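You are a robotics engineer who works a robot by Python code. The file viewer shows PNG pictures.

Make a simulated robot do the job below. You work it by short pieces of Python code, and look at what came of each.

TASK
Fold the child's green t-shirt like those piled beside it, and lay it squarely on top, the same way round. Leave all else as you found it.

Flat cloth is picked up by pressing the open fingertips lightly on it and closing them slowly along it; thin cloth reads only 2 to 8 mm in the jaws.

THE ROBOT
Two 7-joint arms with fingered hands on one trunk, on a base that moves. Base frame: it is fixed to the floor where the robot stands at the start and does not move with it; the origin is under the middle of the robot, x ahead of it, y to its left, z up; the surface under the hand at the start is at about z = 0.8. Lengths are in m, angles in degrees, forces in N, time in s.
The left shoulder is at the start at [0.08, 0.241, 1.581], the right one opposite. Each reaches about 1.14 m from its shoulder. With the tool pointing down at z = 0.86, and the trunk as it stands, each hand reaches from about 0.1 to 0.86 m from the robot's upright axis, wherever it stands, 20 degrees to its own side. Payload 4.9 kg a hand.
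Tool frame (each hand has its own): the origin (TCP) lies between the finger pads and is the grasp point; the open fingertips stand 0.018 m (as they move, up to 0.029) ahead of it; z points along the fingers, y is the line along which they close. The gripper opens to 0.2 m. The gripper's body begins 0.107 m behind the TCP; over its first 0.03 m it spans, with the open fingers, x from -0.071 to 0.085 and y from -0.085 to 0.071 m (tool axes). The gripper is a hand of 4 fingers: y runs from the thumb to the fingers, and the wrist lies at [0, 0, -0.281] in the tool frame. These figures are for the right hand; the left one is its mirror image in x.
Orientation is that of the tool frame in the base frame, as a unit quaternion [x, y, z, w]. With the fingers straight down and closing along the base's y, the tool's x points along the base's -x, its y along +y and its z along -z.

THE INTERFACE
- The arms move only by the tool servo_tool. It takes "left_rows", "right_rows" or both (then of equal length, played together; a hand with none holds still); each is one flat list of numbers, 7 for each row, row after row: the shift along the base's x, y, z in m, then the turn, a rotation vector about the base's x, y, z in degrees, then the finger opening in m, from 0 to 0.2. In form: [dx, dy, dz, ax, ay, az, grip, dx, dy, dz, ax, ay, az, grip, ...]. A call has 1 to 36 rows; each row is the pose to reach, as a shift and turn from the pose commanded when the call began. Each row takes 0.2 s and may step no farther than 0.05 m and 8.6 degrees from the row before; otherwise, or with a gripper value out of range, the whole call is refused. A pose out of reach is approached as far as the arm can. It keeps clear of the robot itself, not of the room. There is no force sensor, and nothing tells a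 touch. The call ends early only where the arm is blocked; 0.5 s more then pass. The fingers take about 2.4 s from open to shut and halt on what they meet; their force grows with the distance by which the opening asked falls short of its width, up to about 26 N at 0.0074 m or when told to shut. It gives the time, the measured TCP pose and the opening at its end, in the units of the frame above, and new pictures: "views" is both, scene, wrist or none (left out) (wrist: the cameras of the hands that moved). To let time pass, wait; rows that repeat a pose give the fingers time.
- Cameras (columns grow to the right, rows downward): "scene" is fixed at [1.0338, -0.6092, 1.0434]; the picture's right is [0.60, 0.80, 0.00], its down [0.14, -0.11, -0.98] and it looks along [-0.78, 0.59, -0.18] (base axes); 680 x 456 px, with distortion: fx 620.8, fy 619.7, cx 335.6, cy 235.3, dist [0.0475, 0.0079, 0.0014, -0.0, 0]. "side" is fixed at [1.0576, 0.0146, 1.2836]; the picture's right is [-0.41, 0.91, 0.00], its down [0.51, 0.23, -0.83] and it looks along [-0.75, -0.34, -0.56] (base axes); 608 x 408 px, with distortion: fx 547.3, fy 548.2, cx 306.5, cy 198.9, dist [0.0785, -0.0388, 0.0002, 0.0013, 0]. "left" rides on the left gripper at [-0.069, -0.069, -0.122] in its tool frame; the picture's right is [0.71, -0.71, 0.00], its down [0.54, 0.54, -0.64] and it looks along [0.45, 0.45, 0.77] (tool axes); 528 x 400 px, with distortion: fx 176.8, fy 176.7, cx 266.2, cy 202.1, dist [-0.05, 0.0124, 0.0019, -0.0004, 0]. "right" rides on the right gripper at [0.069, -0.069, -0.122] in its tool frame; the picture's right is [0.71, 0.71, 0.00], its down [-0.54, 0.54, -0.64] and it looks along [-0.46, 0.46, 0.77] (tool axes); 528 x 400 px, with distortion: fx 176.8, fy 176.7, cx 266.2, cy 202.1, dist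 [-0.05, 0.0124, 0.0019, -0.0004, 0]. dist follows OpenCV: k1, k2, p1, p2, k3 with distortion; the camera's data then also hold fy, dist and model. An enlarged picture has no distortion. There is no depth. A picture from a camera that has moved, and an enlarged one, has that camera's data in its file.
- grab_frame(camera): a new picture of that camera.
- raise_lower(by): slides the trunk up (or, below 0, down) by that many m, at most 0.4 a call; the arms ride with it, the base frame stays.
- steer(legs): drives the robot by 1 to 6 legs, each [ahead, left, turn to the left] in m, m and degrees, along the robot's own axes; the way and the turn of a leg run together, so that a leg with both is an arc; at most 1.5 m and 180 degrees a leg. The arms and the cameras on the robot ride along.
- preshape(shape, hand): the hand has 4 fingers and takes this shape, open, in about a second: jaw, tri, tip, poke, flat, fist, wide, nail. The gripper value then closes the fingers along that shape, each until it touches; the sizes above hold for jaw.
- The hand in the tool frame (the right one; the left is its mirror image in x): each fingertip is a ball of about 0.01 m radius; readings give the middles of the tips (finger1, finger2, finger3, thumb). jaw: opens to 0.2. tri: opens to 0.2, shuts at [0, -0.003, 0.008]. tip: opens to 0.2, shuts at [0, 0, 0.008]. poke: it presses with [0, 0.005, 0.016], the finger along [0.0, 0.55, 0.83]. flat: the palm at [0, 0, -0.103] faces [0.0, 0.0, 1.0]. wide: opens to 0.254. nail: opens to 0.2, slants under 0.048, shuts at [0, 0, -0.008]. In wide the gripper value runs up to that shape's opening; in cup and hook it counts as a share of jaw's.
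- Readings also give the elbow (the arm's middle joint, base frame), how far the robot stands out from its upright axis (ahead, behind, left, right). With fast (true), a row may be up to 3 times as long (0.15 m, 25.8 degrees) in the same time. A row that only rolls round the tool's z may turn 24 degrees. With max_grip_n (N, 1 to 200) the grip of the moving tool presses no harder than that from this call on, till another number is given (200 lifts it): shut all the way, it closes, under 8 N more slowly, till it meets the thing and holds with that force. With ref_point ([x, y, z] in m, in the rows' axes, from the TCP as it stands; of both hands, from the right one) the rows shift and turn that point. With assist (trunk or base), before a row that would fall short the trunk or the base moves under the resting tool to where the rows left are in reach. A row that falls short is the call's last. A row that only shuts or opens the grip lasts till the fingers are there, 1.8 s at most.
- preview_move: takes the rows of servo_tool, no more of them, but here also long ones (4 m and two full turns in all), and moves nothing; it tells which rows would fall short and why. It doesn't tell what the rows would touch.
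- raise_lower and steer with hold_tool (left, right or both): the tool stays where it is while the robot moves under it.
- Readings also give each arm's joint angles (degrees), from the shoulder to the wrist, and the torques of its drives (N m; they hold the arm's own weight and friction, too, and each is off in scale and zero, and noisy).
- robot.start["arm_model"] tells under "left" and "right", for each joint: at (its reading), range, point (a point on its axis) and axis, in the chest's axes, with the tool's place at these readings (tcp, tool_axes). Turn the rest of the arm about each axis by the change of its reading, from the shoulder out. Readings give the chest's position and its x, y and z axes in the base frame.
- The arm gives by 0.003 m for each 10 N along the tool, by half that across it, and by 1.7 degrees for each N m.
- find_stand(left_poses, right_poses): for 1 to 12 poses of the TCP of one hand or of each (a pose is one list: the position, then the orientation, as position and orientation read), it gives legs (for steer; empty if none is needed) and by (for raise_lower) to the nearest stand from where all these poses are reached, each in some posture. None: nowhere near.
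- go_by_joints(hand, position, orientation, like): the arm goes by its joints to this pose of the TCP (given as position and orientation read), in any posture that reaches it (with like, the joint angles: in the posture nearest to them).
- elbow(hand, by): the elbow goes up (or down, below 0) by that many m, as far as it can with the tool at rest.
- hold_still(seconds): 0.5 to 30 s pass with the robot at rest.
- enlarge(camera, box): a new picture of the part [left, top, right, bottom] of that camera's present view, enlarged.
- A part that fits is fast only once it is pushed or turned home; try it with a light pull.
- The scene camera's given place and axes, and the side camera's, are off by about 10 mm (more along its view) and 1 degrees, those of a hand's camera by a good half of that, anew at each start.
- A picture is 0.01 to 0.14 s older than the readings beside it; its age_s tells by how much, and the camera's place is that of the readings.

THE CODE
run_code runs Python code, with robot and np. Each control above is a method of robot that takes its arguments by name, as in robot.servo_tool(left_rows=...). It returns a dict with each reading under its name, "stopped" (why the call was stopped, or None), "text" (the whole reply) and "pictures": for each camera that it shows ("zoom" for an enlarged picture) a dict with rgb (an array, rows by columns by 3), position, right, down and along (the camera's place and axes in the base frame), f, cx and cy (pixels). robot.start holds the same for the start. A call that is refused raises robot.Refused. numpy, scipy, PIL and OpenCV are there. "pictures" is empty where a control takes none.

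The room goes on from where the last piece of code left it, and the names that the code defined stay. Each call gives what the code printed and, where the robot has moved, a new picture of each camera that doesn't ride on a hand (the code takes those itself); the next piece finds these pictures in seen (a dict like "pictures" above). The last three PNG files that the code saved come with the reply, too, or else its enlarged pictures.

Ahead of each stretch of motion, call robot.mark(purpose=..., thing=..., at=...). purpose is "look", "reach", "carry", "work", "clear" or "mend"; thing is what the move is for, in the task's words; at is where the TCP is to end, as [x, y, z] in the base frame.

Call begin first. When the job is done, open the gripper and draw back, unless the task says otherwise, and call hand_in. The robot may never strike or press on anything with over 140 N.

Request:
begin()

```text
The code runs in /workdir/runs/start0.
time: 0.0
left_position: [0.5856, 0.0513, 0.9672]
left_orientation: [0.0, 1.0, 0.0, -0.001]
left_finger_gap: 0.1996
left_shape: jaw
left_fingertips: [[-0.1099, 0.0005, 0.0079], [0.0, 0.1101, 0.0079], [0.1104, -0.0002, 0.0082], [0.0004, -0.1094, 0.0076]]
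left_joint angles: [-21.3, 11.9, 0.8, 97.4, -0.2, -109.2, 110.5]
left_joint torques: [-1.27, 20.82, -0.32, 10.21, 0.18, -0.64, 0.05]
left_elbow: [0.2044, 0.194, 1.1518]
right_position: [0.5174, -0.4368, 0.9918]
right_orientation: [0.0, 1.0, 0.0, -0.001]
right_finger_gap: 0.2001
right_shape: jaw
right_fingertips: [[0.1093, 0.0001, 0.0077], [0.0003, 0.1091, 0.0078], [-0.1091, -0.0003, 0.008], [0.0005, -0.1097, 0.0073]]
right_joint angles: [12.0, 5.6, 13.1, 109.3, -1.3, -114.7, -115.6]
right_joint torques: [0.14, 18.89, 1.21, 16.18, -0.03, -0.08, -0.02]
right_elbow: [0.1608, -0.2688, 1.141]
trunk travel left (down, up): [-0.599, 0.241]
robot x, y, heading: [-0.001, 0.0018, -0.0]
stands out: [0.706, 0.3, 0.341, 0.558]
chest position: [0.0038, -0.0006, 1.5807]
chest axes: [[1.0, 0.0, -0.0032], [0.0, 1.0, 0.0011], [0.0032, -0.0011, 1.0]]
at 0 s; pictures: scene, side
```

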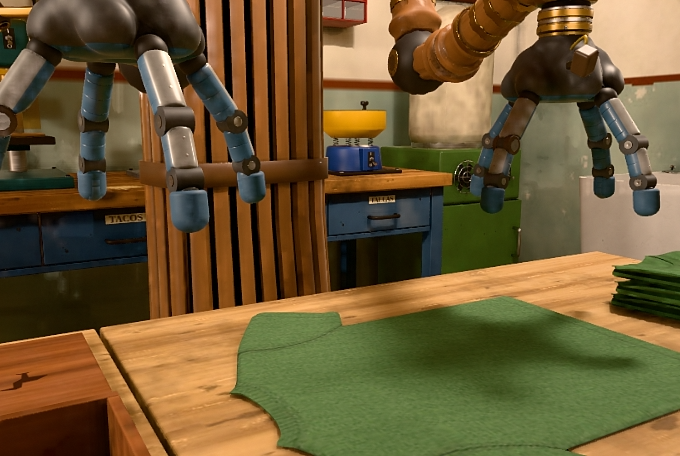

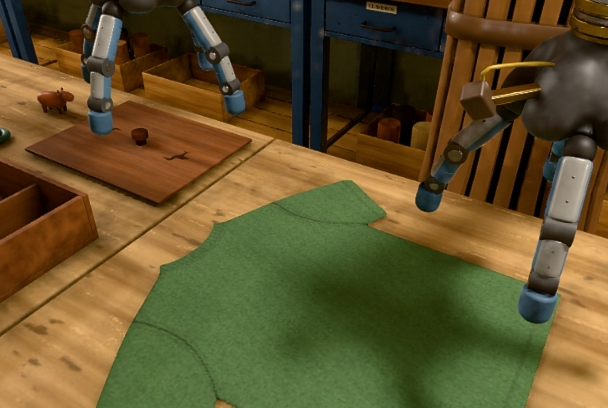

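```python
from PIL import Image
import cv2, json
print(robot.start.keys())
P={}
for c in ['left','right','scene','side']:
    r=robot.grab_frame(camera=c)
    P[c]=r['pictures'][c]
    print(c,{k:v for k,v in P[c].items() if k!='rgb'})
for c in ['left','right']:
    Image.fromarray(P[c]['rgb']).resize((1056,800),Image.LANCZOS).save(c+'.png')
print(robot.start['arm_model'])
```

```text
dict_keys(['stopped', 'text', 'time', 'left_position', 'left_orientation', 'left_finger_gap', 'left_shape', 'left_fingertips', 'left_joint angles', 'left_joint torques', 'left_elbow', 'right_position', 'right_orientation', 'right_finger_gap', 'right_shape', 'right_fingertips', 'right_joint angles', 'right_joint torques', 'right_elbow', 'trunk travel left (down, up)', 'robot x, y, heading', 'stands out', 'chest position', 'chest axes', 'pictures', 'arm_model'])
left {'position': array([ 0.6532, -0.0176,  1.0895]), 'right': array([-7.071e-01, -7.071e-01, -2.000e-04]), 'down': array([-0.5415,  0.5414,  0.6431]), 'along': array([-0.4546,  0.4548, -0.7658]), 'f': 176.8, 'cx': 266.2, 'cy': 202.1, 'fy': 176.7, 'dist': array([-0.05  ,  0.0124,  0.0019, -0.0004,  0.    ]), 'model': 'radial', 'age_s': 0.045}
right {'position': array([ 0.4489, -0.5069,  1.1148]), 'right': array([-0.7057,  0.7085,  0.0018]), 'down': array([0.5436, 0.5398, 0.6427]), 'along': array([ 0.4545,  0.4545, -0.7661]), 'f': 176.8, 'cx': 266.2, 'cy': 202.1, 'fy': 176.7, 'dist': array([-0.05  ,  0.0124,  0.0019, -0.0004,  0.    ]), 'model': 'radial', 'age_s': 0.043}
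scene {'position': array([ 1.0338, -0.6092,  1.0434]), 'right': array([0.6042, 0.7968, 0.    ]), 'down': array([ 0.1435, -0.1088, -0.9836]), 'along': array([-0.7838,  0.5943, -0.1801]), 'f': 620.8, 'cx': 335.6, 'cy': 235.3, 'fy': 619.7, 'dist': array([ 0.0475,  0.0079,  0.0014, -0.    ,  0.    ]), 'model': 'radial', 'age_s': 0.098}
side {'position': array([1.0576, 0.0146, 1.2836]), 'right': array([-0.4131,  0.9107,  0.    ]), 'down': array([ 0.51  ,  0.2313, -0.8285]), 'along': array([-0.7545, -0.3422, -0.56  ]), 'f': 547.3, 'cx': 306.5, 'cy': 198.9, 'fy': 548.2, 'dist': array([ 0.0785, -0.0388,  0.0002,  0.0013,  0.    ]), 'model': 'radial', 'age_s': 0.091}
{'left': {'at': [-21.34, 11.91, 0.79, 97.4, -0.22, -109.19, 110.5], 'range': [[-107.0, 107.0], [-66.0, 124.0], [-147.0, 147.0], [2.0, 147.0], [-164.0, 164.0], [-115.0, 115.0], [-172.0, 172.0]], 'point': [[0.0746, 0.2427, 0.1104], [0.0749, 0.2426, 0.0001], [0.1011, 0.2324, -0.131], [0.2002, 0.1944, -0.4284], [0.3297, 0.1458, -0.4234], [0.5775, 0.053, -0.3296], [0.5779, 0.053, -0.3996]], 'axis': [[-0.0032, 0.0011, 1.0], [-0.3639, -0.9314, -0.0002], [-0.1954, 0.0761, 0.9778], [-0.3513, -0.9362, 0.0027], [-0.8828, 0.3303, -0.3339], [-0.3502, -0.9367, -0.0009], [-0.0054, 0.0011, 1.0]], 'slides': [False, False, False, False, False, False, False], 'tcp': [0.5791, 0.0527, -0.6103], 'tool_axes': [[-1.0, 0.0, -0.0054], [0.0, 1.0, -0.0011], [0.0054, -0.0011, -1.0]]}, 'right': {'at': [11.98, 5.61, 13.12, 109.32, -1.35, -114.66, -115.6], 'range': [[-107.0, 107.0], [-66.0, 124.0], [-147.0, 147.0], [2.0, 147.0], [-164.0, 164.0], [-115.0, 115.0], [-172.0, 172.0]], 'point': [[0.0746, -0.2392, 0.111], [0.0749, -0.2393, 0.0006], [0.0882, -0.2421, -0.1328], [0.1564, -0.2663, -0.4402], [0.2806, -0.3248, -0.4219], [0.51, -0.4348, -0.3034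], [0.5104, -0.4349, -0.3734]], 'axis': [[0.0032, -0.0011, -1.0], [-0.2075, -0.9782, 0.0004], [0.0989, -0.0214, -0.9949], [-0.423, -0.9059, -0.0226], [0.8173, -0.3921, 0.4222], [-0.4321, -0.9018, -0.0013], [0.0055, -0.0012, -1.0]], 'slides': [False, False, False, False, False, False, False], 'tcp': [0.5116, -0.4352, -0.5841], 'tool_axes': [[-1.0, -0.0001, -0.0055], [-0.0001, 1.0, -0.0012], [0.0055, -0.0012, -1.0]]}}
at 0 s; pictures: left.png, right.png
```

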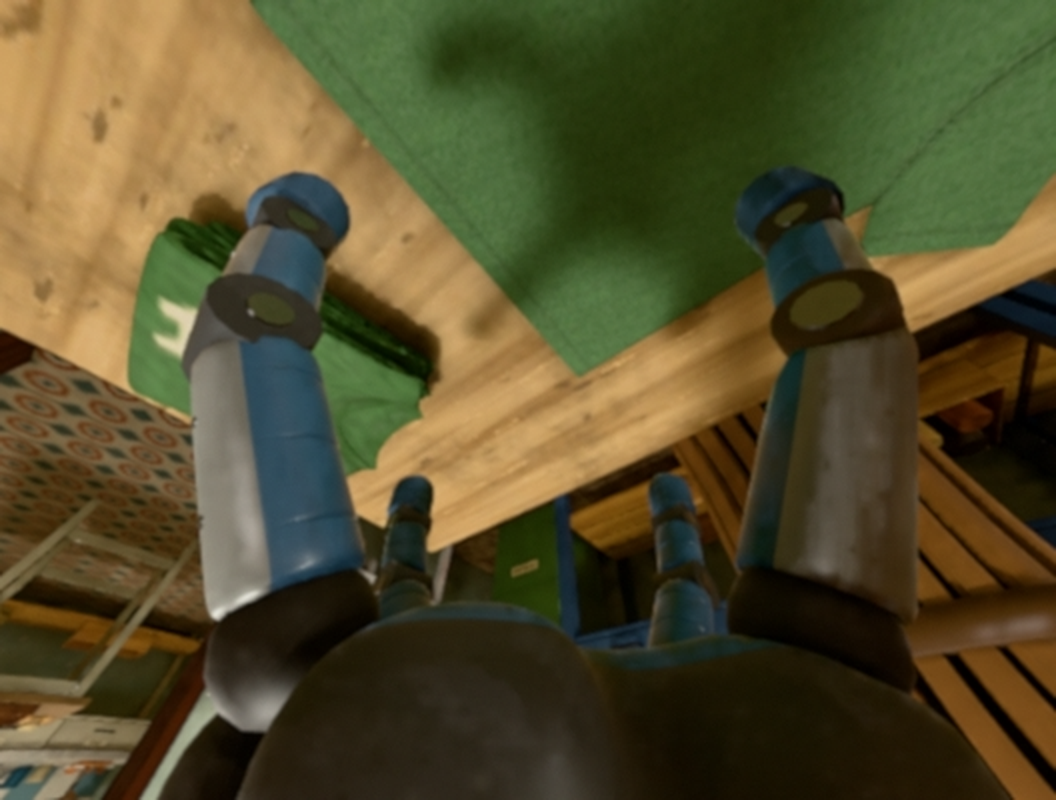

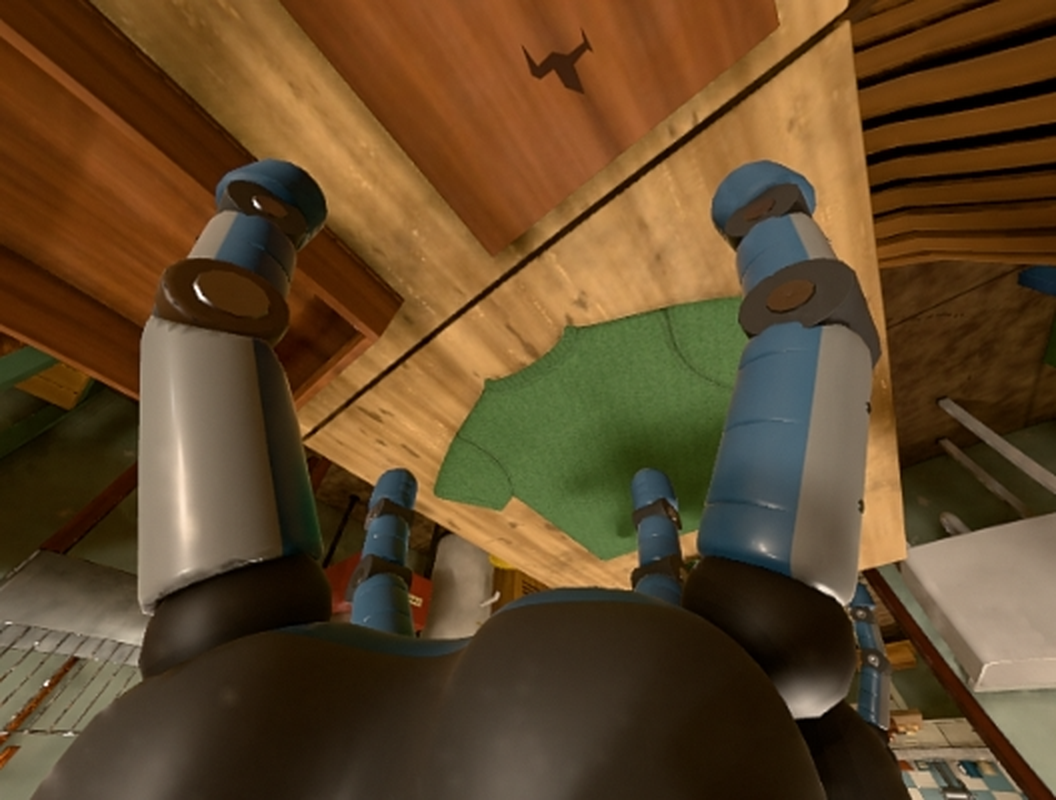

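```python
def proj(p,X):
    X=np.asarray(X,float); d=X-p['position']
    x=d@p['right']; y=d@p['down']; z=d@p['along']
    x=x/z;y=y/z
    if 'dist' in p and p['dist'] is not None:
        k1,k2,p1,p2,k3=p['dist']; r2=x*x+y*y
        s=1+k1*r2+k2*r2*r2+k3*r2**3
        x,y=x*s+2*p1*x*y+p2*(r2+2*x*x), y*s+p1*(r2+2*y*y)+2*p2*x*y
    u=p['f']*x+p['cx']; v=p.get('fy',p['f'])*y+p['cy']
    return np.where(z>0,u,-1),np.where(z>0,v,-1)
def ray(p,u,v):
    K=np.array([[p['f'],0,p['cx']],[0,p.get('fy',p['f']),p['cy']],[0,0,1]])
    dist=np.array(p['dist'],float) if 'dist' in p and p['dist'] is not None else np.zeros(5)
    x,y=cv2.undistortPointsIter(np.array([[[u,v]]],float),K,dist,None,None,(3,50,1e-9))[0,0]
    d=p['right']*x+p['down']*y+p['along']; return d/np.linalg.norm(d)
def hit(p,u,v,z=0.8):
    d=ray(p,u,v); return p['position']+d*(z-p['position'][2])/d[2]
def tri(obs):
    A=np.zeros((3,3));b=np.zeros(3)
    for p,u,v in obs:
        d=ray(p,u,v);M=np.eye(3)-np.outer(d,d);A+=M;b+=M@p['position']
    X=np.linalg.solve(A,b)
    return X,[round(float(np.linalg.norm(np.cross(X-p['position'],ray(p,u,v)))),4) for p,u,v in obs]
def ortho(p,z=0.8,xr=(0.25,1.0),yr=(-0.5,0.6),s=1000,grid=True):
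    # image: up = +x, left = +y
    xs=np.arange(xr[1],xr[0],-1/s); ys=np.arange(yr[1],yr[0],-1/s)
    Y,X=np.meshgrid(ys,xs)
    u,v=proj(p,np.stack([X,Y,np.full_like(X,z)],-1))
    im=cv2.remap(p['rgb'],u.astype('f4'),v.astype('f4'),cv2.INTER_CUBIC)
    im=np.ascontiguousarray(im)
    if grid:
        for x in np.arange(np.ceil(xr[0]*10)/10,xr[1],0.1):
            r=int(round((xr[1]-x)*s)); cv2.line(im,(0,r),(im.shape[1],r),(255,255,255),1); cv2.putText(im,'%.1f'%x,(2,r-2),0,0.45,(255,255,0),1)
        for y in np.arange(np.ceil(yr[0]*10)/10,yr[1],0.1):
            c=int(round((yr[1]-y)*s)); cv2.line(im,(c,0),(c,im.shape[0]),(255,255,255),1); cv2.putText(im,'%.1f'%y,(c+2,12),0,0.45,(255,255,0),1)
    return im
for c in ['left','side','scene']:
    Image.fromarray(ortho(P[c])).save('o_'+c+'.png')
```

```text
at 0 s; pictures: o_left.png, o_side.png, o_scene.png
```

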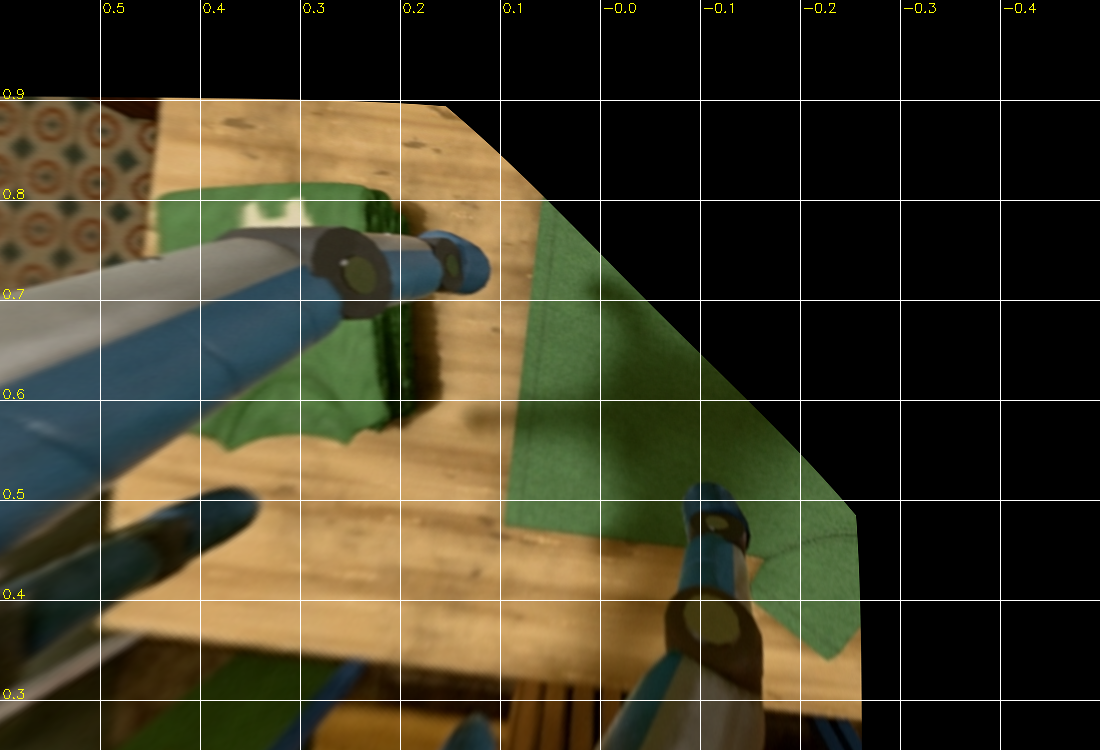

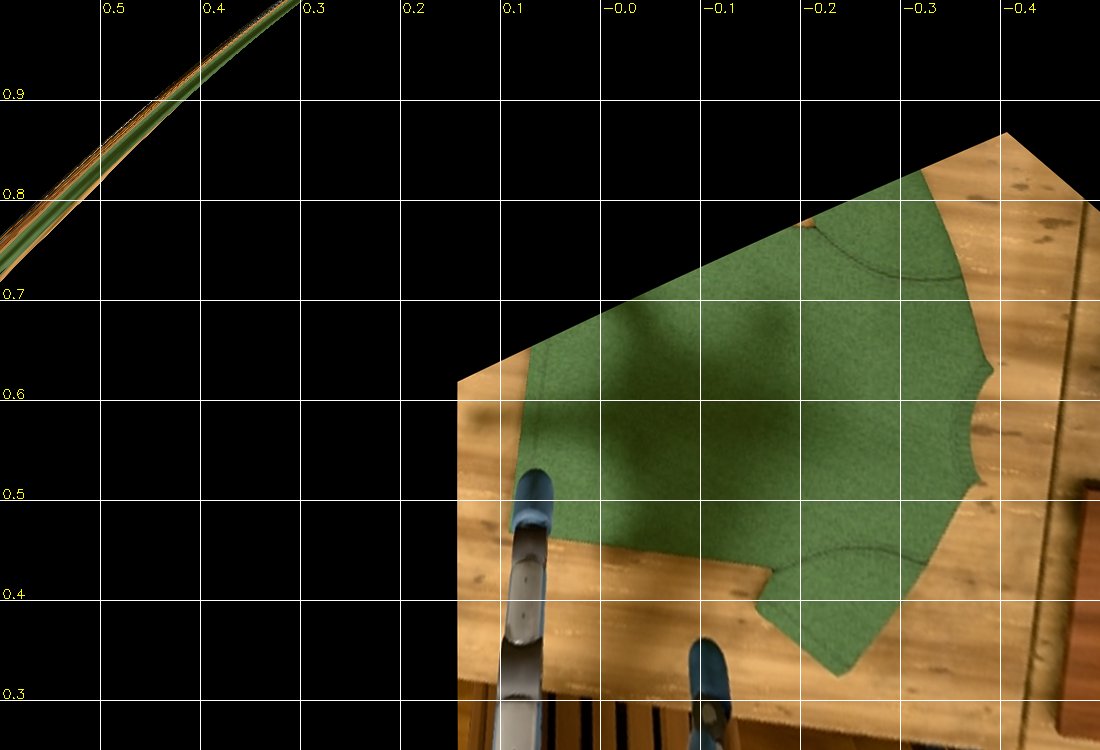

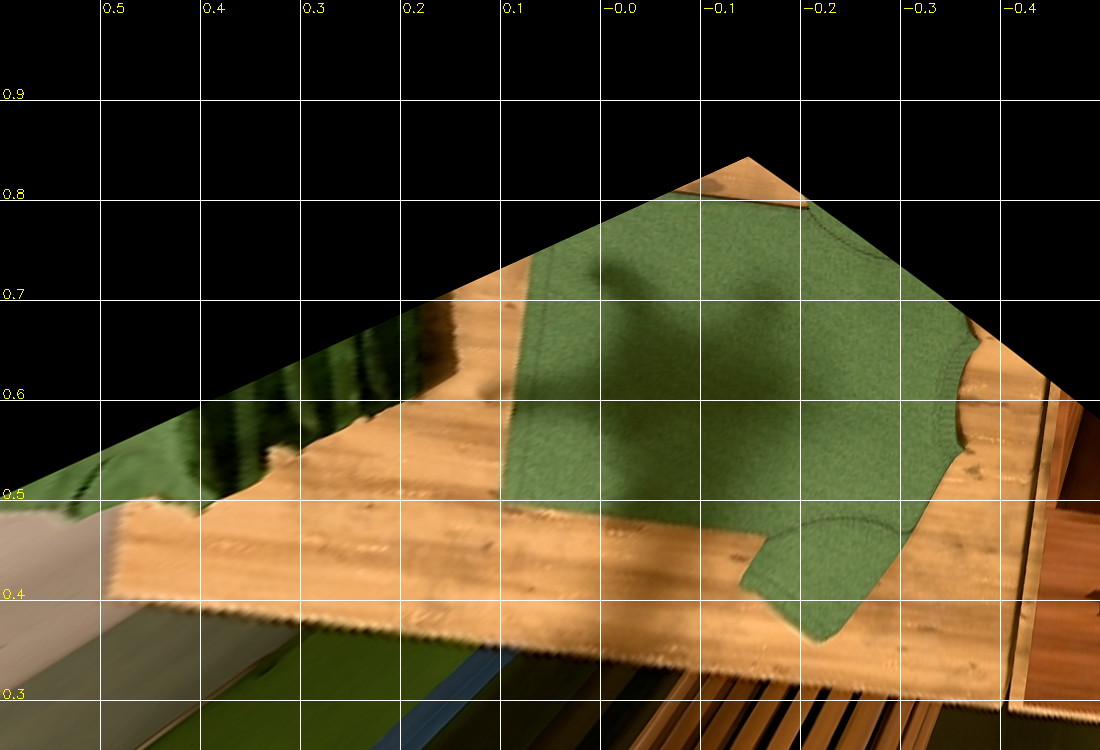

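```python
z1=robot.enlarge(camera='scene',box=[560,225,680,345])['pictures']['zoom']
z2=robot.enlarge(camera='left',box=[50,90,240,260])['pictures']['zoom']
print(z1['rgb'].shape,z2['rgb'].shape)
```

```text
(455, 680, 3) (399, 528, 3)
at 0 s; pictures: 006_zoom.png, 007_zoom.png
```

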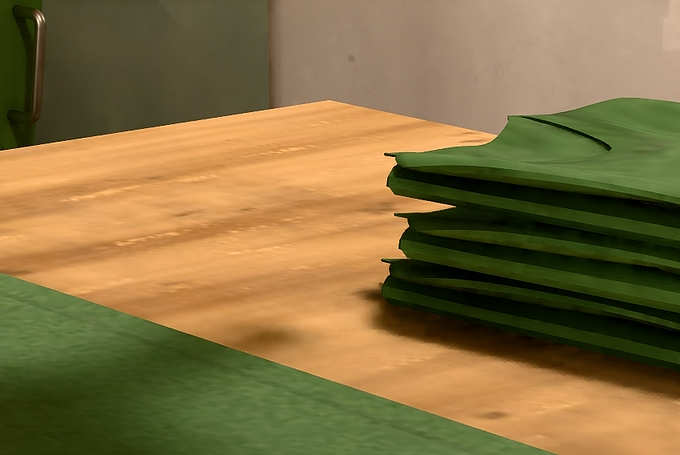

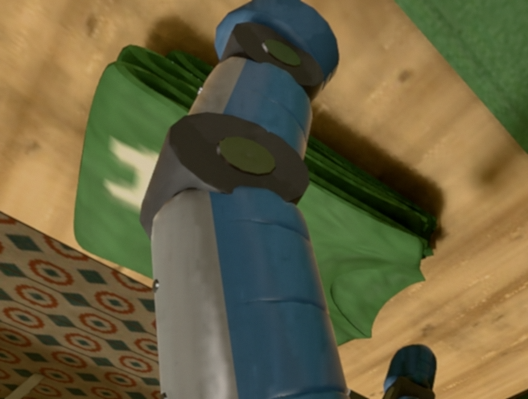

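```python
zs=robot.enlarge(camera='scene',box=[590,240,680,330])['pictures']['zoom']
za=robot.enlarge(camera='left',box=[50,95,150,215])['pictures']['zoom']
zb=robot.enlarge(camera='left',box=[140,135,250,250])['pictures']['zoom']
for z in (z1,z2,zs,za,zb): print({k:v for k,v in z.items() if k!='rgb'})
for n,z in (('a',zs),('b',za),('c',zb)):
    im=(255*(z['rgb']/255.)**0.65).astype('u1')
    Image.fromarray(im).resize((im.shape[1]*2,im.shape[0]*2),Image.LANCZOS).save(n+'.png')
```

```text
{'position': array([ 1.0338, -0.6092,  1.0434]), 'right': array([0.6042, 0.7968, 0.    ]), 'down': array([ 0.1435, -0.1088, -0.9836]), 'along': array([-0.7838,  0.5943, -0.1801]), 'f': 2369.8, 'cx': -659.3, 'cy': 39.7, 'age_s': 0.098}
{'position': array([ 0.6532, -0.0176,  1.0895]), 'right': array([-7.071e-01, -7.071e-01, -2.000e-04]), 'down': array([-0.5415,  0.5414,  0.6431]), 'along': array([-0.4546,  0.4548, -0.7658]), 'f': 394.0, 'cx': 547.1, 'cy': 265.1, 'age_s': 0.045}
{'position': array([ 1.0338, -0.6092,  1.0434]), 'right': array([0.6042, 0.7968, 0.    ]), 'down': array([ 0.1435, -0.1088, -0.9836]), 'along': array([-0.7838,  0.5943, -0.1801]), 'f': 3161.2, 'cx': -1106.6, 'cy': -22.4, 'age_s': 0.098}
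{'position': array([ 0.6532, -0.0176,  1.0895]), 'right': array([-7.071e-01, -7.071e-01, -2.000e-04]), 'down': array([-0.5415,  0.5414,  0.6431]), 'along': array([-0.4546,  0.4548, -0.7658]), 'f': 556.8, 'cx': 809.3, 'cy': 358.2, 'age_s': 0.045}
{'position': array([ 0.6532, -0.0176,  1.0895]), 'right': array([-7.071e-01, -7.071e-01, -2.000e-04]), 'down': array([-0.5415,  0.5414,  0.6431]), 'along': array([-0.4546,  0.4548, -0.7658]), 'f': 596.7, 'cx': 510.7, 'cy': 234.1, 'age_s': 0.045}
at 0 s; pictures: a.png, b.png, c.png
```

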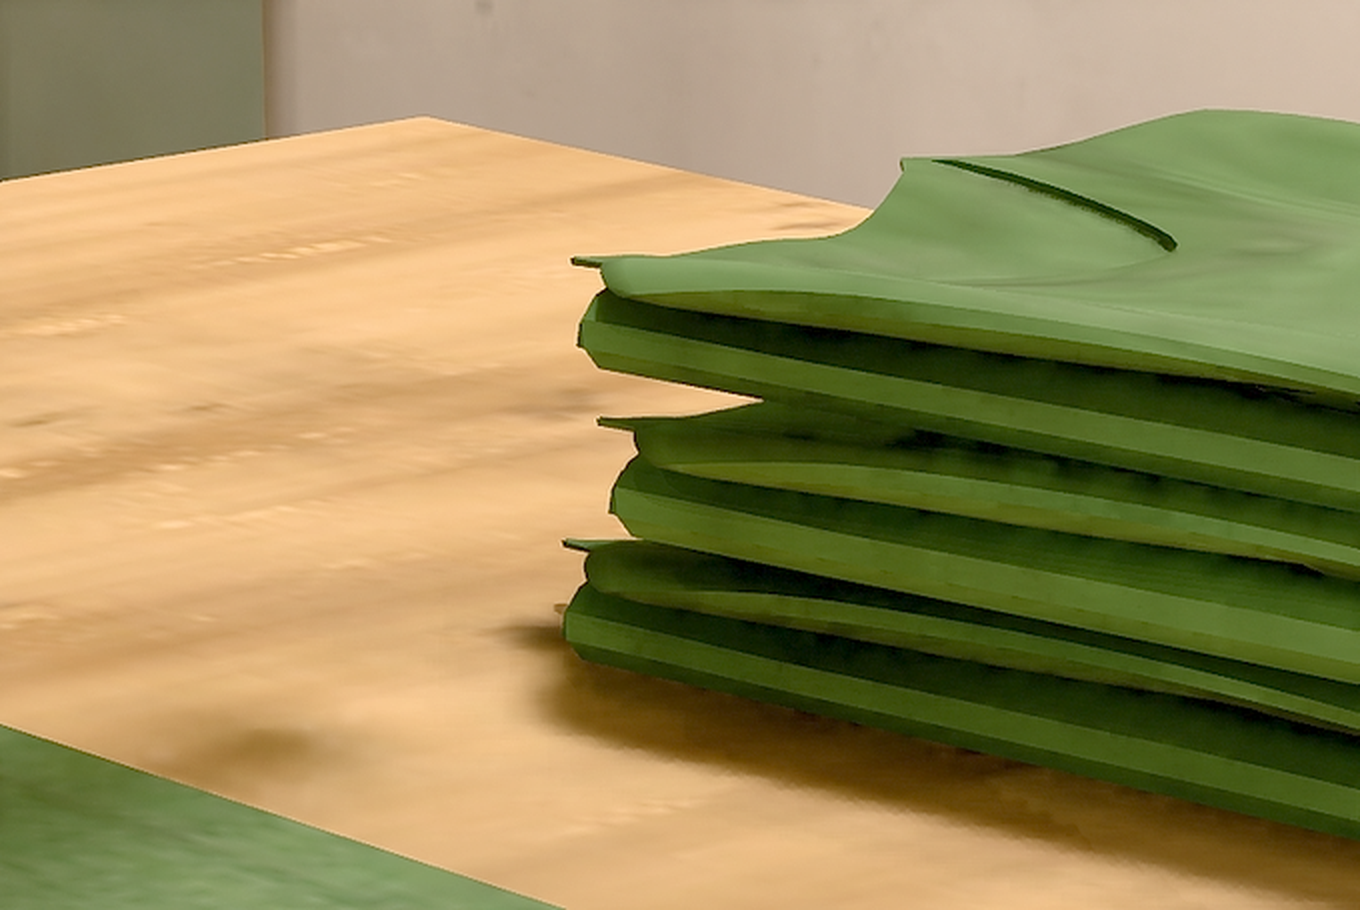

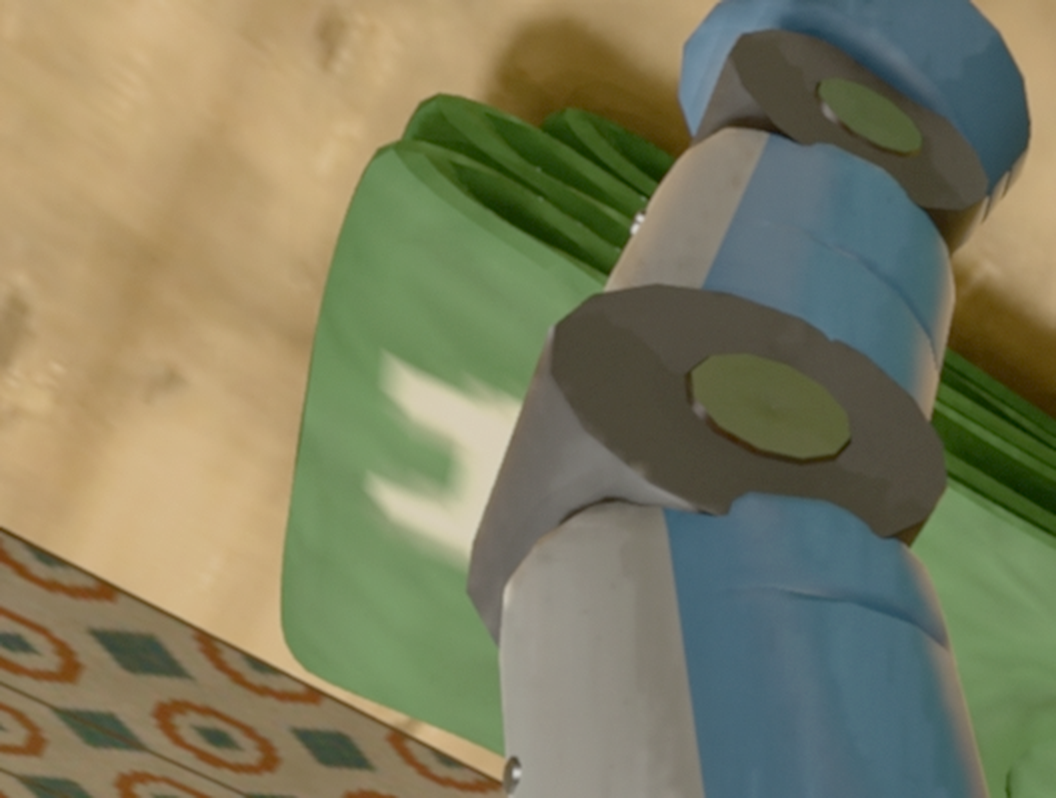

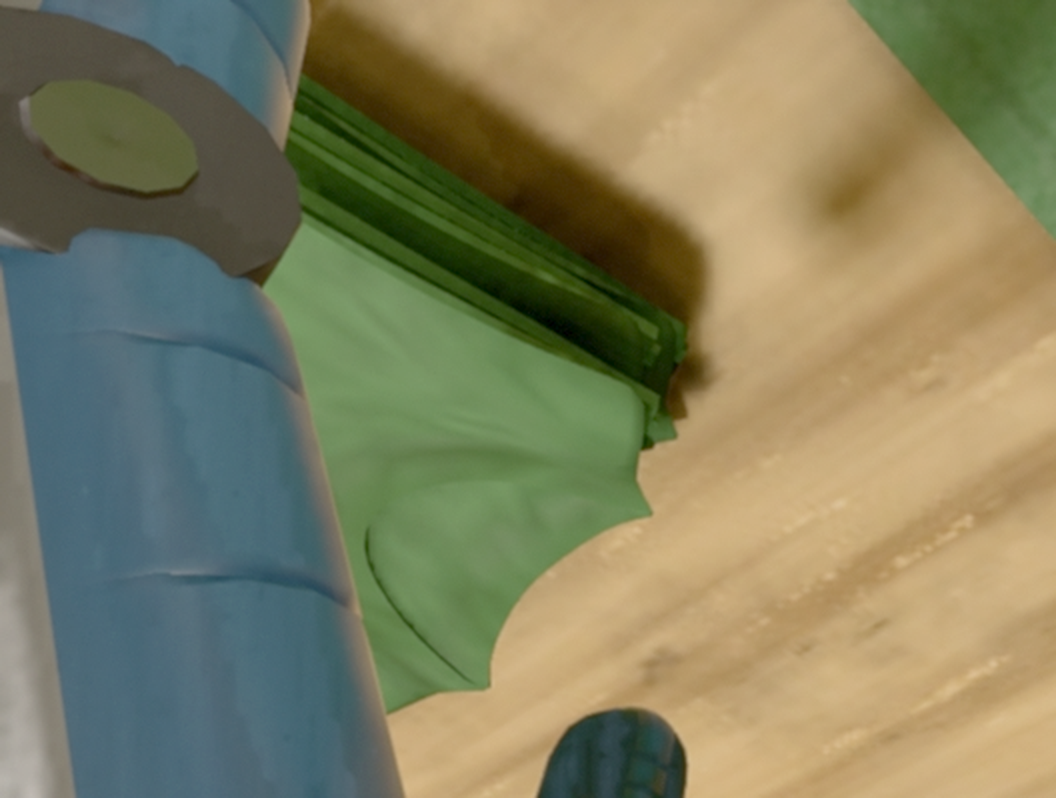

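```python
print('near neck',tri([(zs,286,129.5),(zb,326,257)]))
print('far neck',tri([(zs,451.5,80),(zb,244.5,343.5)]))
print('table corner',tri([(zs,213.5,58.5),(P['left'],215,275.5)]))
print('hem near',tri([(P['scene'],501,296),(P['left'],290,187.5)]))
print('sleeve top',tri([(P['scene'],258,313),(P['side'],349,180),(P['left'],498,122)]))
print('sleeve low',tri([(P['scene'],337,312),(P['side'],386,214),(P['left'],433,128)]))
print('neck near',tri([(P['scene'],231,393),(P['side'],215,223),(P['right'],284,162.5)]))
print('neck far',tri([(P['scene'],279,448),(P['side'],161,265),(P['right'],243,190)]))
im1=ortho(P['left'],z=0.855,xr=(0.5,0.85),yr=(0.1,0.45),s=2000)
im2=ortho(P['right'],z=0.8,xr=(0.25,1.0),yr=(-0.6,0.3),s=1000)
Image.fromarray(im1).save('a.png');Image.fromarray(im2).save('b.png')
```

```text
near neck (array([0.57324588, 0.22168438, 0.83999699]), [0.0082, 0.0082])
far neck (array([0.56637936, 0.32791595, 0.83780498]), [0.0084, 0.0084])
table corner (array([0.3731163 , 0.52768547, 0.78884112]), [0.01, 0.01])
hem near (array([0.48240598, 0.09717817, 0.79926061]), [0.0083, 0.0083])
sleeve top (array([ 0.35038744, -0.22533119,  0.8074712 ]), [0.0108, 0.0101, 0.0042])
sleeve low (array([ 0.41469007, -0.14562061,  0.80895277]), [0.0102, 0.0068, 0.0044])
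neck near (array([ 0.53906561, -0.36533724,  0.80368325]), [0.011, 0.0106, 0.0031])
neck far (array([ 0.64633075, -0.38016702,  0.80303546]), [0.0115, 0.0113, 0.0019])
at 0 s; pictures: a.png, b.png
```

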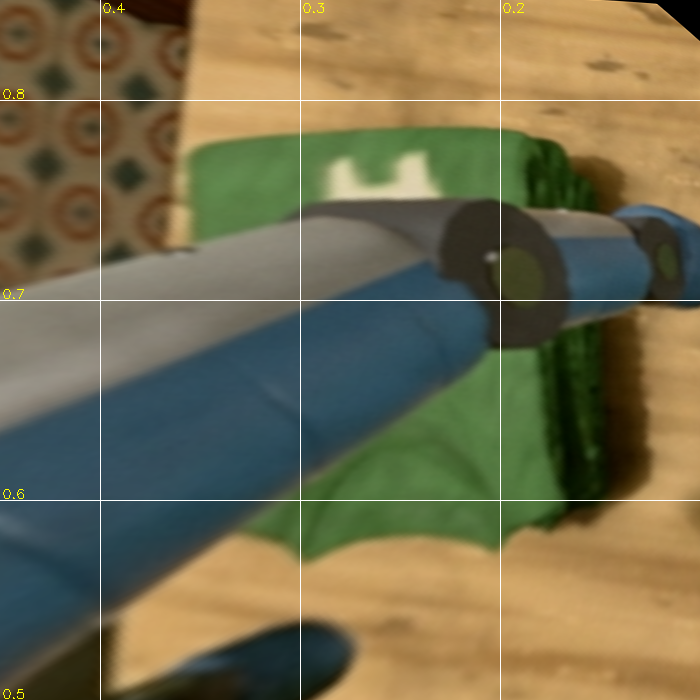

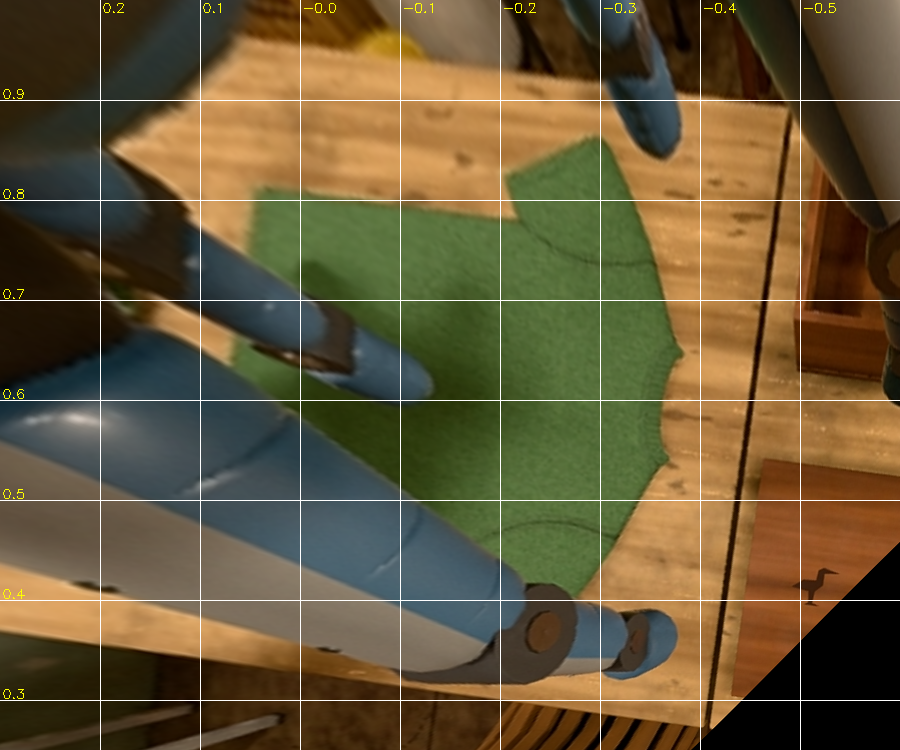

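```python
from scipy.spatial.transform import Rotation as Rot
S=robot.start
def tips(r,h):
    R=Rot.from_quat(r[h+'_orientation']); return np.array(r[h+'_position'])+R.apply(np.array(r[h+'_fingertips']))
TL,TR=tips(S,'left'),tips(S,'right')
def show(p,name,pts=(),k=2,box=None,step=20,rad=None):
    im=p['rgb']
    if box is None: box=[0,0,im.shape[1],im.shape[0]]
    l,t,r,b=box
    im=cv2.resize(np.ascontiguousarray(im[t:b,l:r]),None,fx=k,fy=k,interpolation=cv2.INTER_CUBIC)
    for X in pts:
        u,v=proj(p,X); 
        c=(int((u-l+.5)*k),int((v-t+.5)*k))
        rr=3 if rad is None else int(rad*p['f']/((np.array(X)-p['position'])@p['along'])*k)
        cv2.circle(im,c,rr,(255,0,0),1); cv2.circle(im,c,1,(255,0,0),-1)
    Image.fromarray(im).save(name)
show(P['scene'],'a.png',list(TL)+list(TR),rad=0.01)
show(P['side'],'b.png',list(TL)+list(TR),rad=0.01)
show(P['right'],'c.png',list(TL)+list(TR),rad=0.01,k=3)
```

```text
at 0 s; pictures: a.png, b.png, c.png
```

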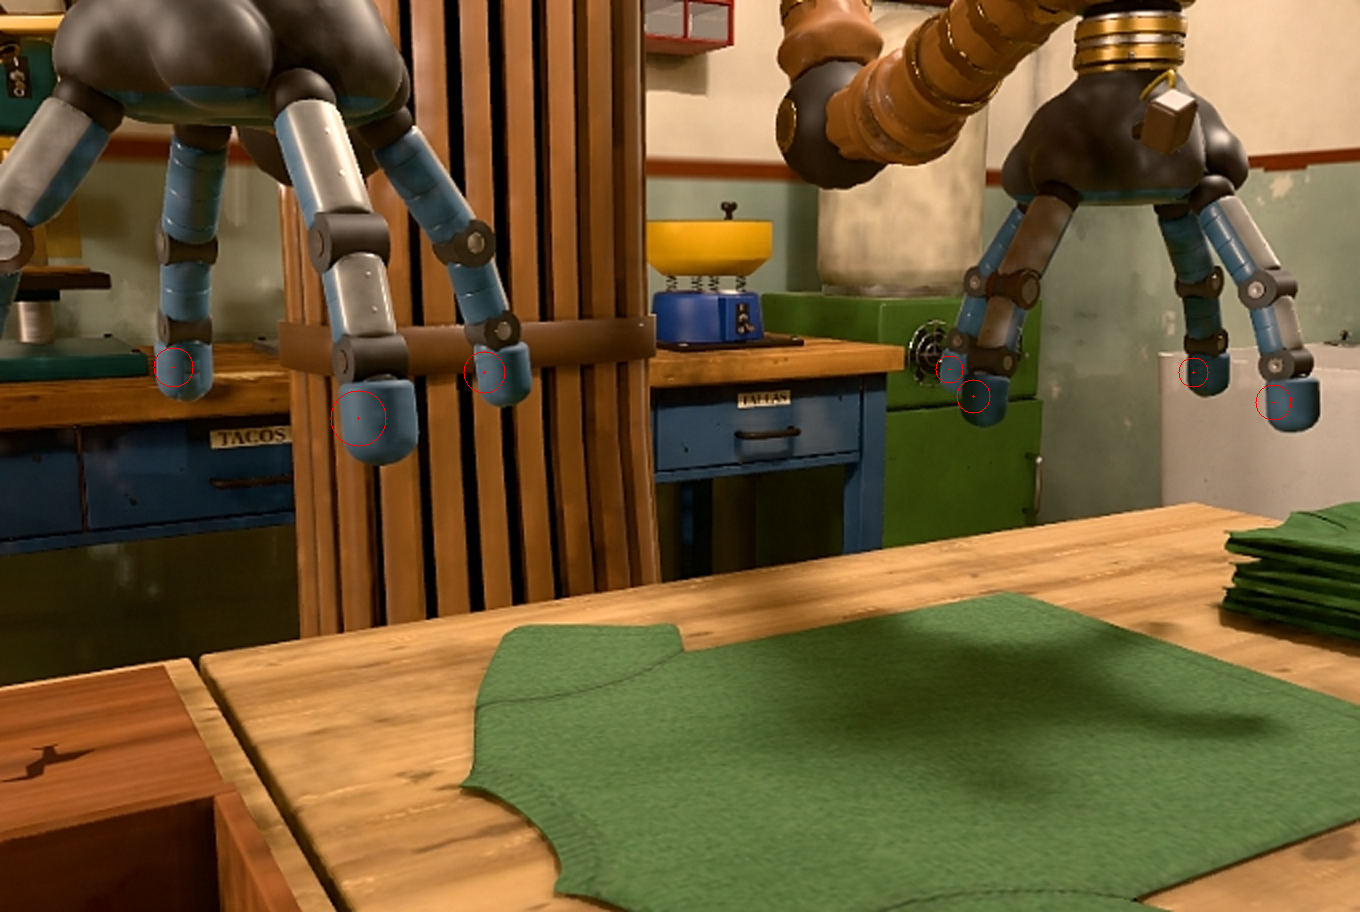

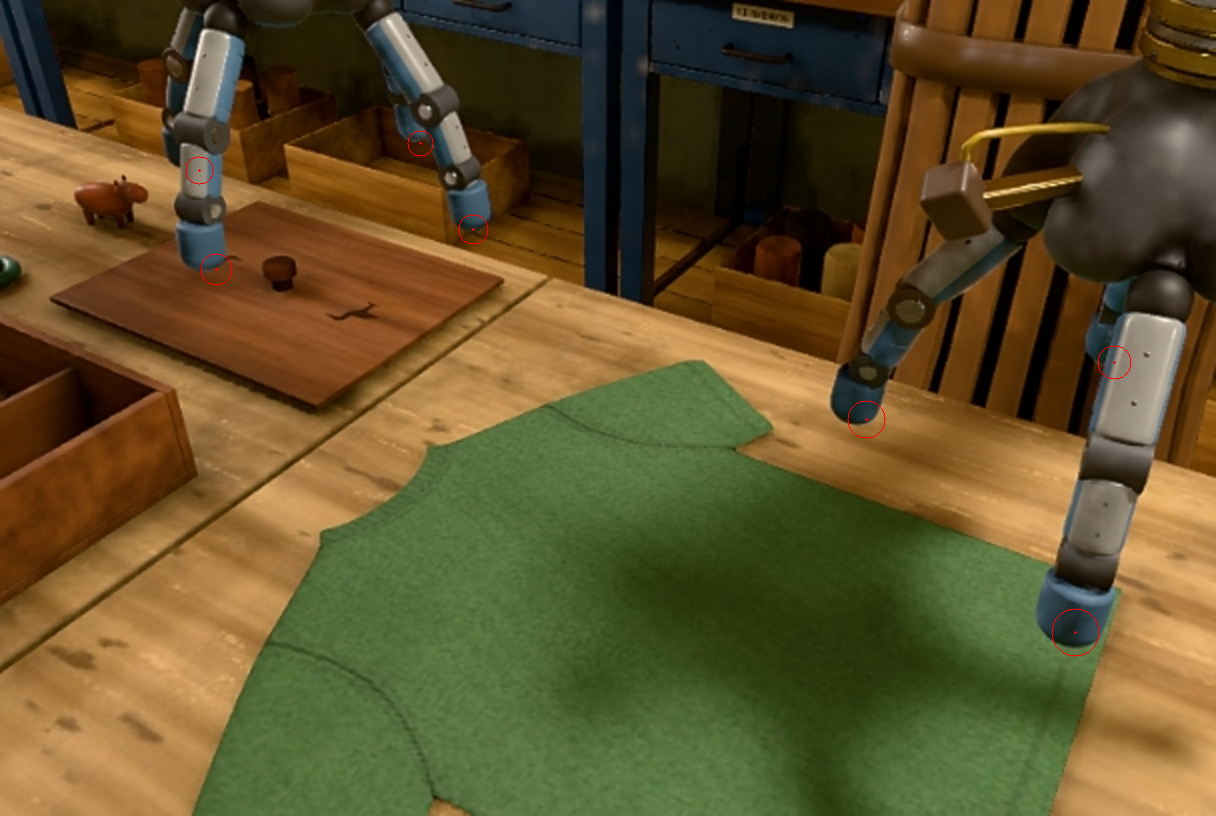

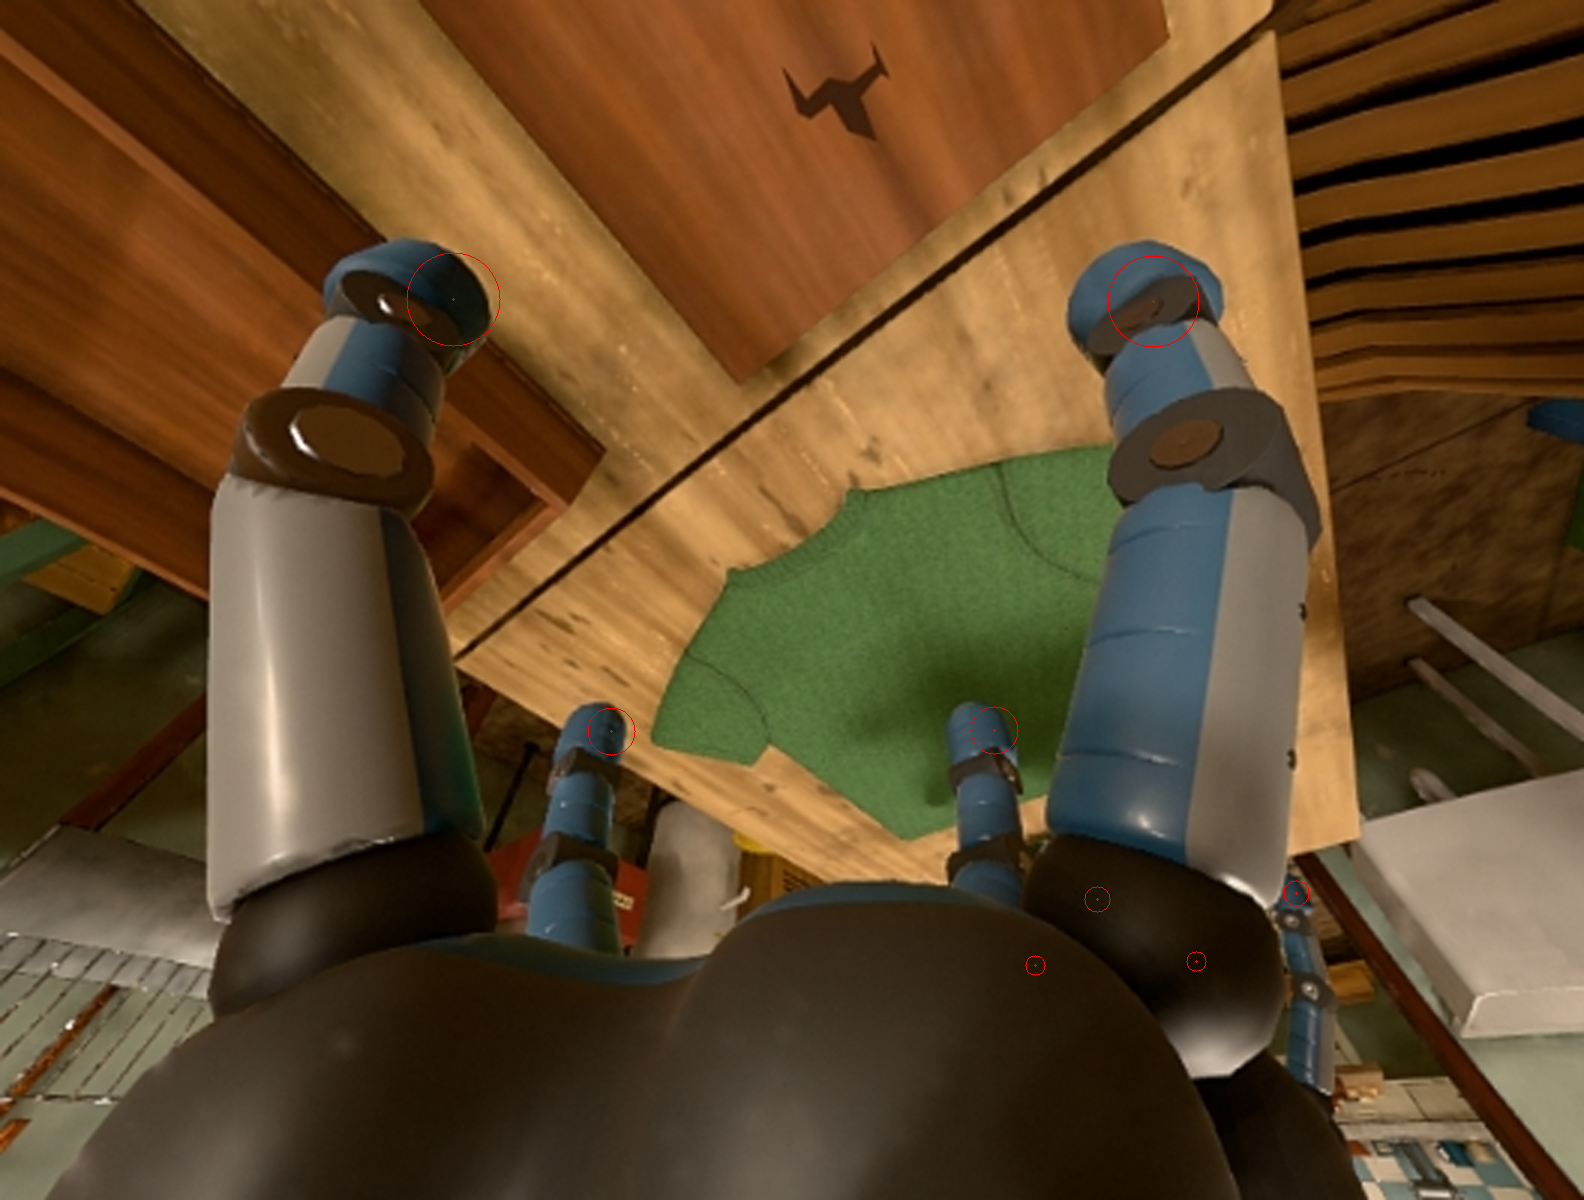

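```python
from scipy.optimize import least_squares
def px(x,y,k): return ((x+.5)/k-.5,(y+.5)/k-.5)
known={'scene':[(TR[0],184,382),(TR[1],503,387),(TR[2],379,437),(TL[0],1293,415),(TL[1],1208,381),(TL[3],984,410)],
 'side':[(TR[2],202,252),(TR[1],470,210),(TL[3],857,400),(TL[0],1074,615)],
 'right':[(TR[3],407,295),(TR[0],1145,298),(TR[2],592,735),(TR[1],978,733)],
 'left':[(TL[0],298,210),(TL[3],790,208),(TL[1],412,497),(TL[2],670,495)]}
K={'scene':2,'side':2,'right':3,'left':2}
feat={'scene':dict(nn=(461,787),fn=(556,893),st=(515,626),sl=(676,624),an=(684,652),hn=(1003,592),af=(1138,899),sn=(476,708),T1=(200,657),T2=(1196,503),L1=(165,666)),
'side':dict(nn=(429,446),fn=(322,530),st=(698,360),sl=(773,428),an=(737,450),af=(435,797),sn=(545,405),sf=(269,642),T1=(551,279),hn=(1120,590),L1=(503,281),L2=(316,407)),
'right':dict(nn=(851,489),fn=(728,570),sn=(999,462),sf=(686,654),af=(770,745),stf=(652,740),slf=(754,765),hf=(906,840),T1=(1274,32),T2=(1360,838),L1=(1168,37),L2=(741,384),T3=(455,660)),
'left':dict(hn=(581,375),st=(996,243),sl=(864,255),an=(872,207),T2=(430,551))}
cams=['scene','side','right','left']
def adj(p,c):
    q=dict(p); R=Rot.from_rotvec(c[3:]); q['position']=p['position']+c[:3]
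    for k in('right','down','along'): q[k]=R.apply(p[k])
    return q
names=sorted({n for c in feat for n in feat[c]})
X0={n:hit(P[c],*px(*feat[c][n],K[c])) for c in cams for n in feat[c]}
def res(v):
    out=[];C=v[:24].reshape(4,6);zt,zs_=v[24:26];X=v[26:].reshape(-1,3)
    for i,c in enumerate(cams):
        q=adj(P[c],C[i]); sg=(0.008,0.015) if i<2 else (0.005,0.009)
        out+=list(C[i,:3]/sg[0])+list(C[i,3:]/sg[1])
        for Xk,x,y in known[c]:
            out+=list((np.array(proj(q,Xk))-px(x,y,K[c]))/(1.2 if i<2 else 2.5))
        for n,(x,y) in feat[c].items():
            out+=list((np.array(proj(q,X[names.index(n)]))-px(x,y,K[c]))/(1.0 if i<2 else 0.6))
    for n,x in zip(names,X):
        if n[0]=='T': out.append((x[2]-zt)/0.001)
        elif n[0]!='L': out.append((x[2]-zs_)/0.001)
    out.append((zs_-zt-0.003)/0.002)
    return np.array(out)
v0=np.r_[np.zeros(24),0.8,0.803,np.concatenate([X0[n] for n in names])]
sol=least_squares(res,v0)
v=sol.x;print(sol.cost,len(sol.fun)-len(v))
C=dict(zip(cams,v[:24].reshape(4,6)));print({c:np.round(np.r_[C[c][:3]*1000,np.degrees(C[c][3:])],2) for c in C});print(v[24:26])
F=dict(zip(names,v[26:].reshape(-1,3)))
for n in F: print(n,F[n].round(4))
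cov=np.linalg.inv(sol.jac.T@sol.jac);print('sd z',np.sqrt(cov[24,24]))
print('near neck',tri([(adj(zs,C['scene']),286,129.5),(adj(zb,C['left']),326,257)]))
print('far neck',tri([(adj(zs,C['scene']),451.5,80),(adj(zb,C['left']),244.5,343.5)]))
```

```text
40.41694526103919 81
{'scene': array([-10.84,  -2.56,   8.05,  -0.08,  -0.26,  -0.07]), 'side': array([-2.15, -0.16, -7.77,  0.4 , -0.23, -0.16]), 'right': array([-3.86,  3.47, -3.28,  0.47, -0.25,  0.38]), 'left': array([ 6.99,  1.41, -3.28, -0.1 ,  0.46, -0.32])}
[0.79959669 0.80255006]
L1 [ 0.3079 -0.4293  0.8102]
L2 [ 0.5345 -0.4583  0.8085]
T1 [ 0.2717 -0.3984  0.7999]
T2 [0.3866 0.5043 0.7993]
T3 [ 0.8825 -0.4803  0.7996]
af [ 0.7799 -0.2042  0.8027]
an [ 0.4445 -0.1606  0.8011]
fn [ 0.6412 -0.3772  0.802 ]
hf [0.8043 0.0497 0.8026]
hn [0.4837 0.0938 0.8028]
nn [ 0.5355 -0.3628  0.8022]
sf [ 0.7318 -0.3453  0.8026]
sl [ 0.4123 -0.1444  0.8041]
slf [ 0.8136 -0.1963  0.8026]
sn [ 0.4559 -0.3115  0.8027]
st [ 0.3464 -0.2243  0.8027]
stf [ 0.8523 -0.2957  0.8026]
sd z 0.0015082251244850394
near neck (array([0.57880582, 0.20640922, 0.85007019]), [0.0014, 0.0014])
far neck (array([0.57467014, 0.30338109, 0.84997651]), [0.0023, 0.0023])
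at 0 s; pictures: none, as the robot has not moved
```

```python
N0=(F['nn']+F['fn'])[:2]/2; H0=(F['hn']+F['hf'])[:2]/2
A=np.r_[(H0-N0)/np.linalg.norm(H0-N0),0]; B=np.array([A[1],-A[0],0]); Z=np.array([0,0,1.]); ZT=0.7996
O=np.r_[N0,ZT]
def W(s,t,h=0): return O+s*A+t*B+h*Z
def ST(X): d=np.asarray(X)-O; return np.array([d@A,d@B,d[2]])
for n in F: print(n,ST(F[n]).round(4))
robot.mark(purpose='reach',thing='near sleeve of the green t-shirt',at=W(0.12,-0.23,0.03).round(3).tolist())
r=robot.preshape(shape='tip',hand='right')
print(r['text'])
```

```text
L1 [-0.0939 -0.2709  0.0106]
L2 [-0.0944 -0.0424  0.0089]
T1 [-6.770e-02 -3.106e-01  3.000e-04]
T2 [ 8.422e-01 -3.094e-01 -3.000e-04]
T3 [-0.0727  0.3056 -0.    ]
af [0.1885 0.1693 0.0031]
an [ 0.1898 -0.169   0.0015]
fn [-0.0005  0.0533  0.0024]
hf [0.4434 0.1618 0.003 ]
hn [ 0.4471 -0.1618  0.0032]
nn [ 0.0005 -0.0533  0.0026]
sf [0.0425 0.1392 0.003 ]
sl [ 0.2019 -0.2028  0.0045]
slf [0.2005 0.2017 0.003 ]
sn [ 0.0415 -0.1387  0.0031]
st [ 0.1143 -0.2583  0.0031]
stf [0.1067 0.2526 0.003 ]
time: 0.9
left_position: [0.5858, 0.0509, 0.9675]
left_orientation: [0.0, 1.0, 0.0, -0.001]
left_finger_gap: 0.1996
left_shape: jaw
left_fingertips: [[-0.1099, 0.0005, 0.0079], [0.0, 0.1101, 0.0079], [0.1104, -0.0002, 0.0082], [0.0004, -0.1094, 0.0076]]
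left_joint angles: [-21.4, 12.0, 0.8, 97.3, -0.2, -109.3, 110.5]
left_joint torques: [-1.2, 21.47, -0.39, 10.22, 0.18, -0.6, 0.06]
left_elbow: [0.2062, 0.1922, 1.1515]
right_position: [0.5172, -0.4365, 0.9918]
right_orientation: [0.0, 1.0, 0.001, -0.001]
right_finger_gap: 0.2001
right_shape: tip
right_fingertips: [[0.1412, 0.0001, -0.0094], [0.0003, 0.1091, 0.0078], [-0.1419, 0.0005, -0.0087], [0.0005, -0.1097, 0.0073]]
right_joint angles: [12.0, 5.6, 13.1, 109.3, -1.3, -114.7, -115.6]
right_joint torques: [0.2, 19.16, 1.08, 15.58, -0.02, -0.12, -0.02]
right_elbow: [0.1608, -0.2688, 1.141]
trunk travel left (down, up): [-0.599, 0.241]
robot x, y, heading: [-0.001, 0.0018, -0.0]
stands out: [0.706, 0.3, 0.341, 0.559]
chest position: [0.0038, -0.0005, 1.5807]
chest axes: [[1.0, 0.0, -0.0032], [0.0, 1.0, 0.001], [0.0032, -0.001, 1.0]]
at 1 s; pictures: scene, side
```

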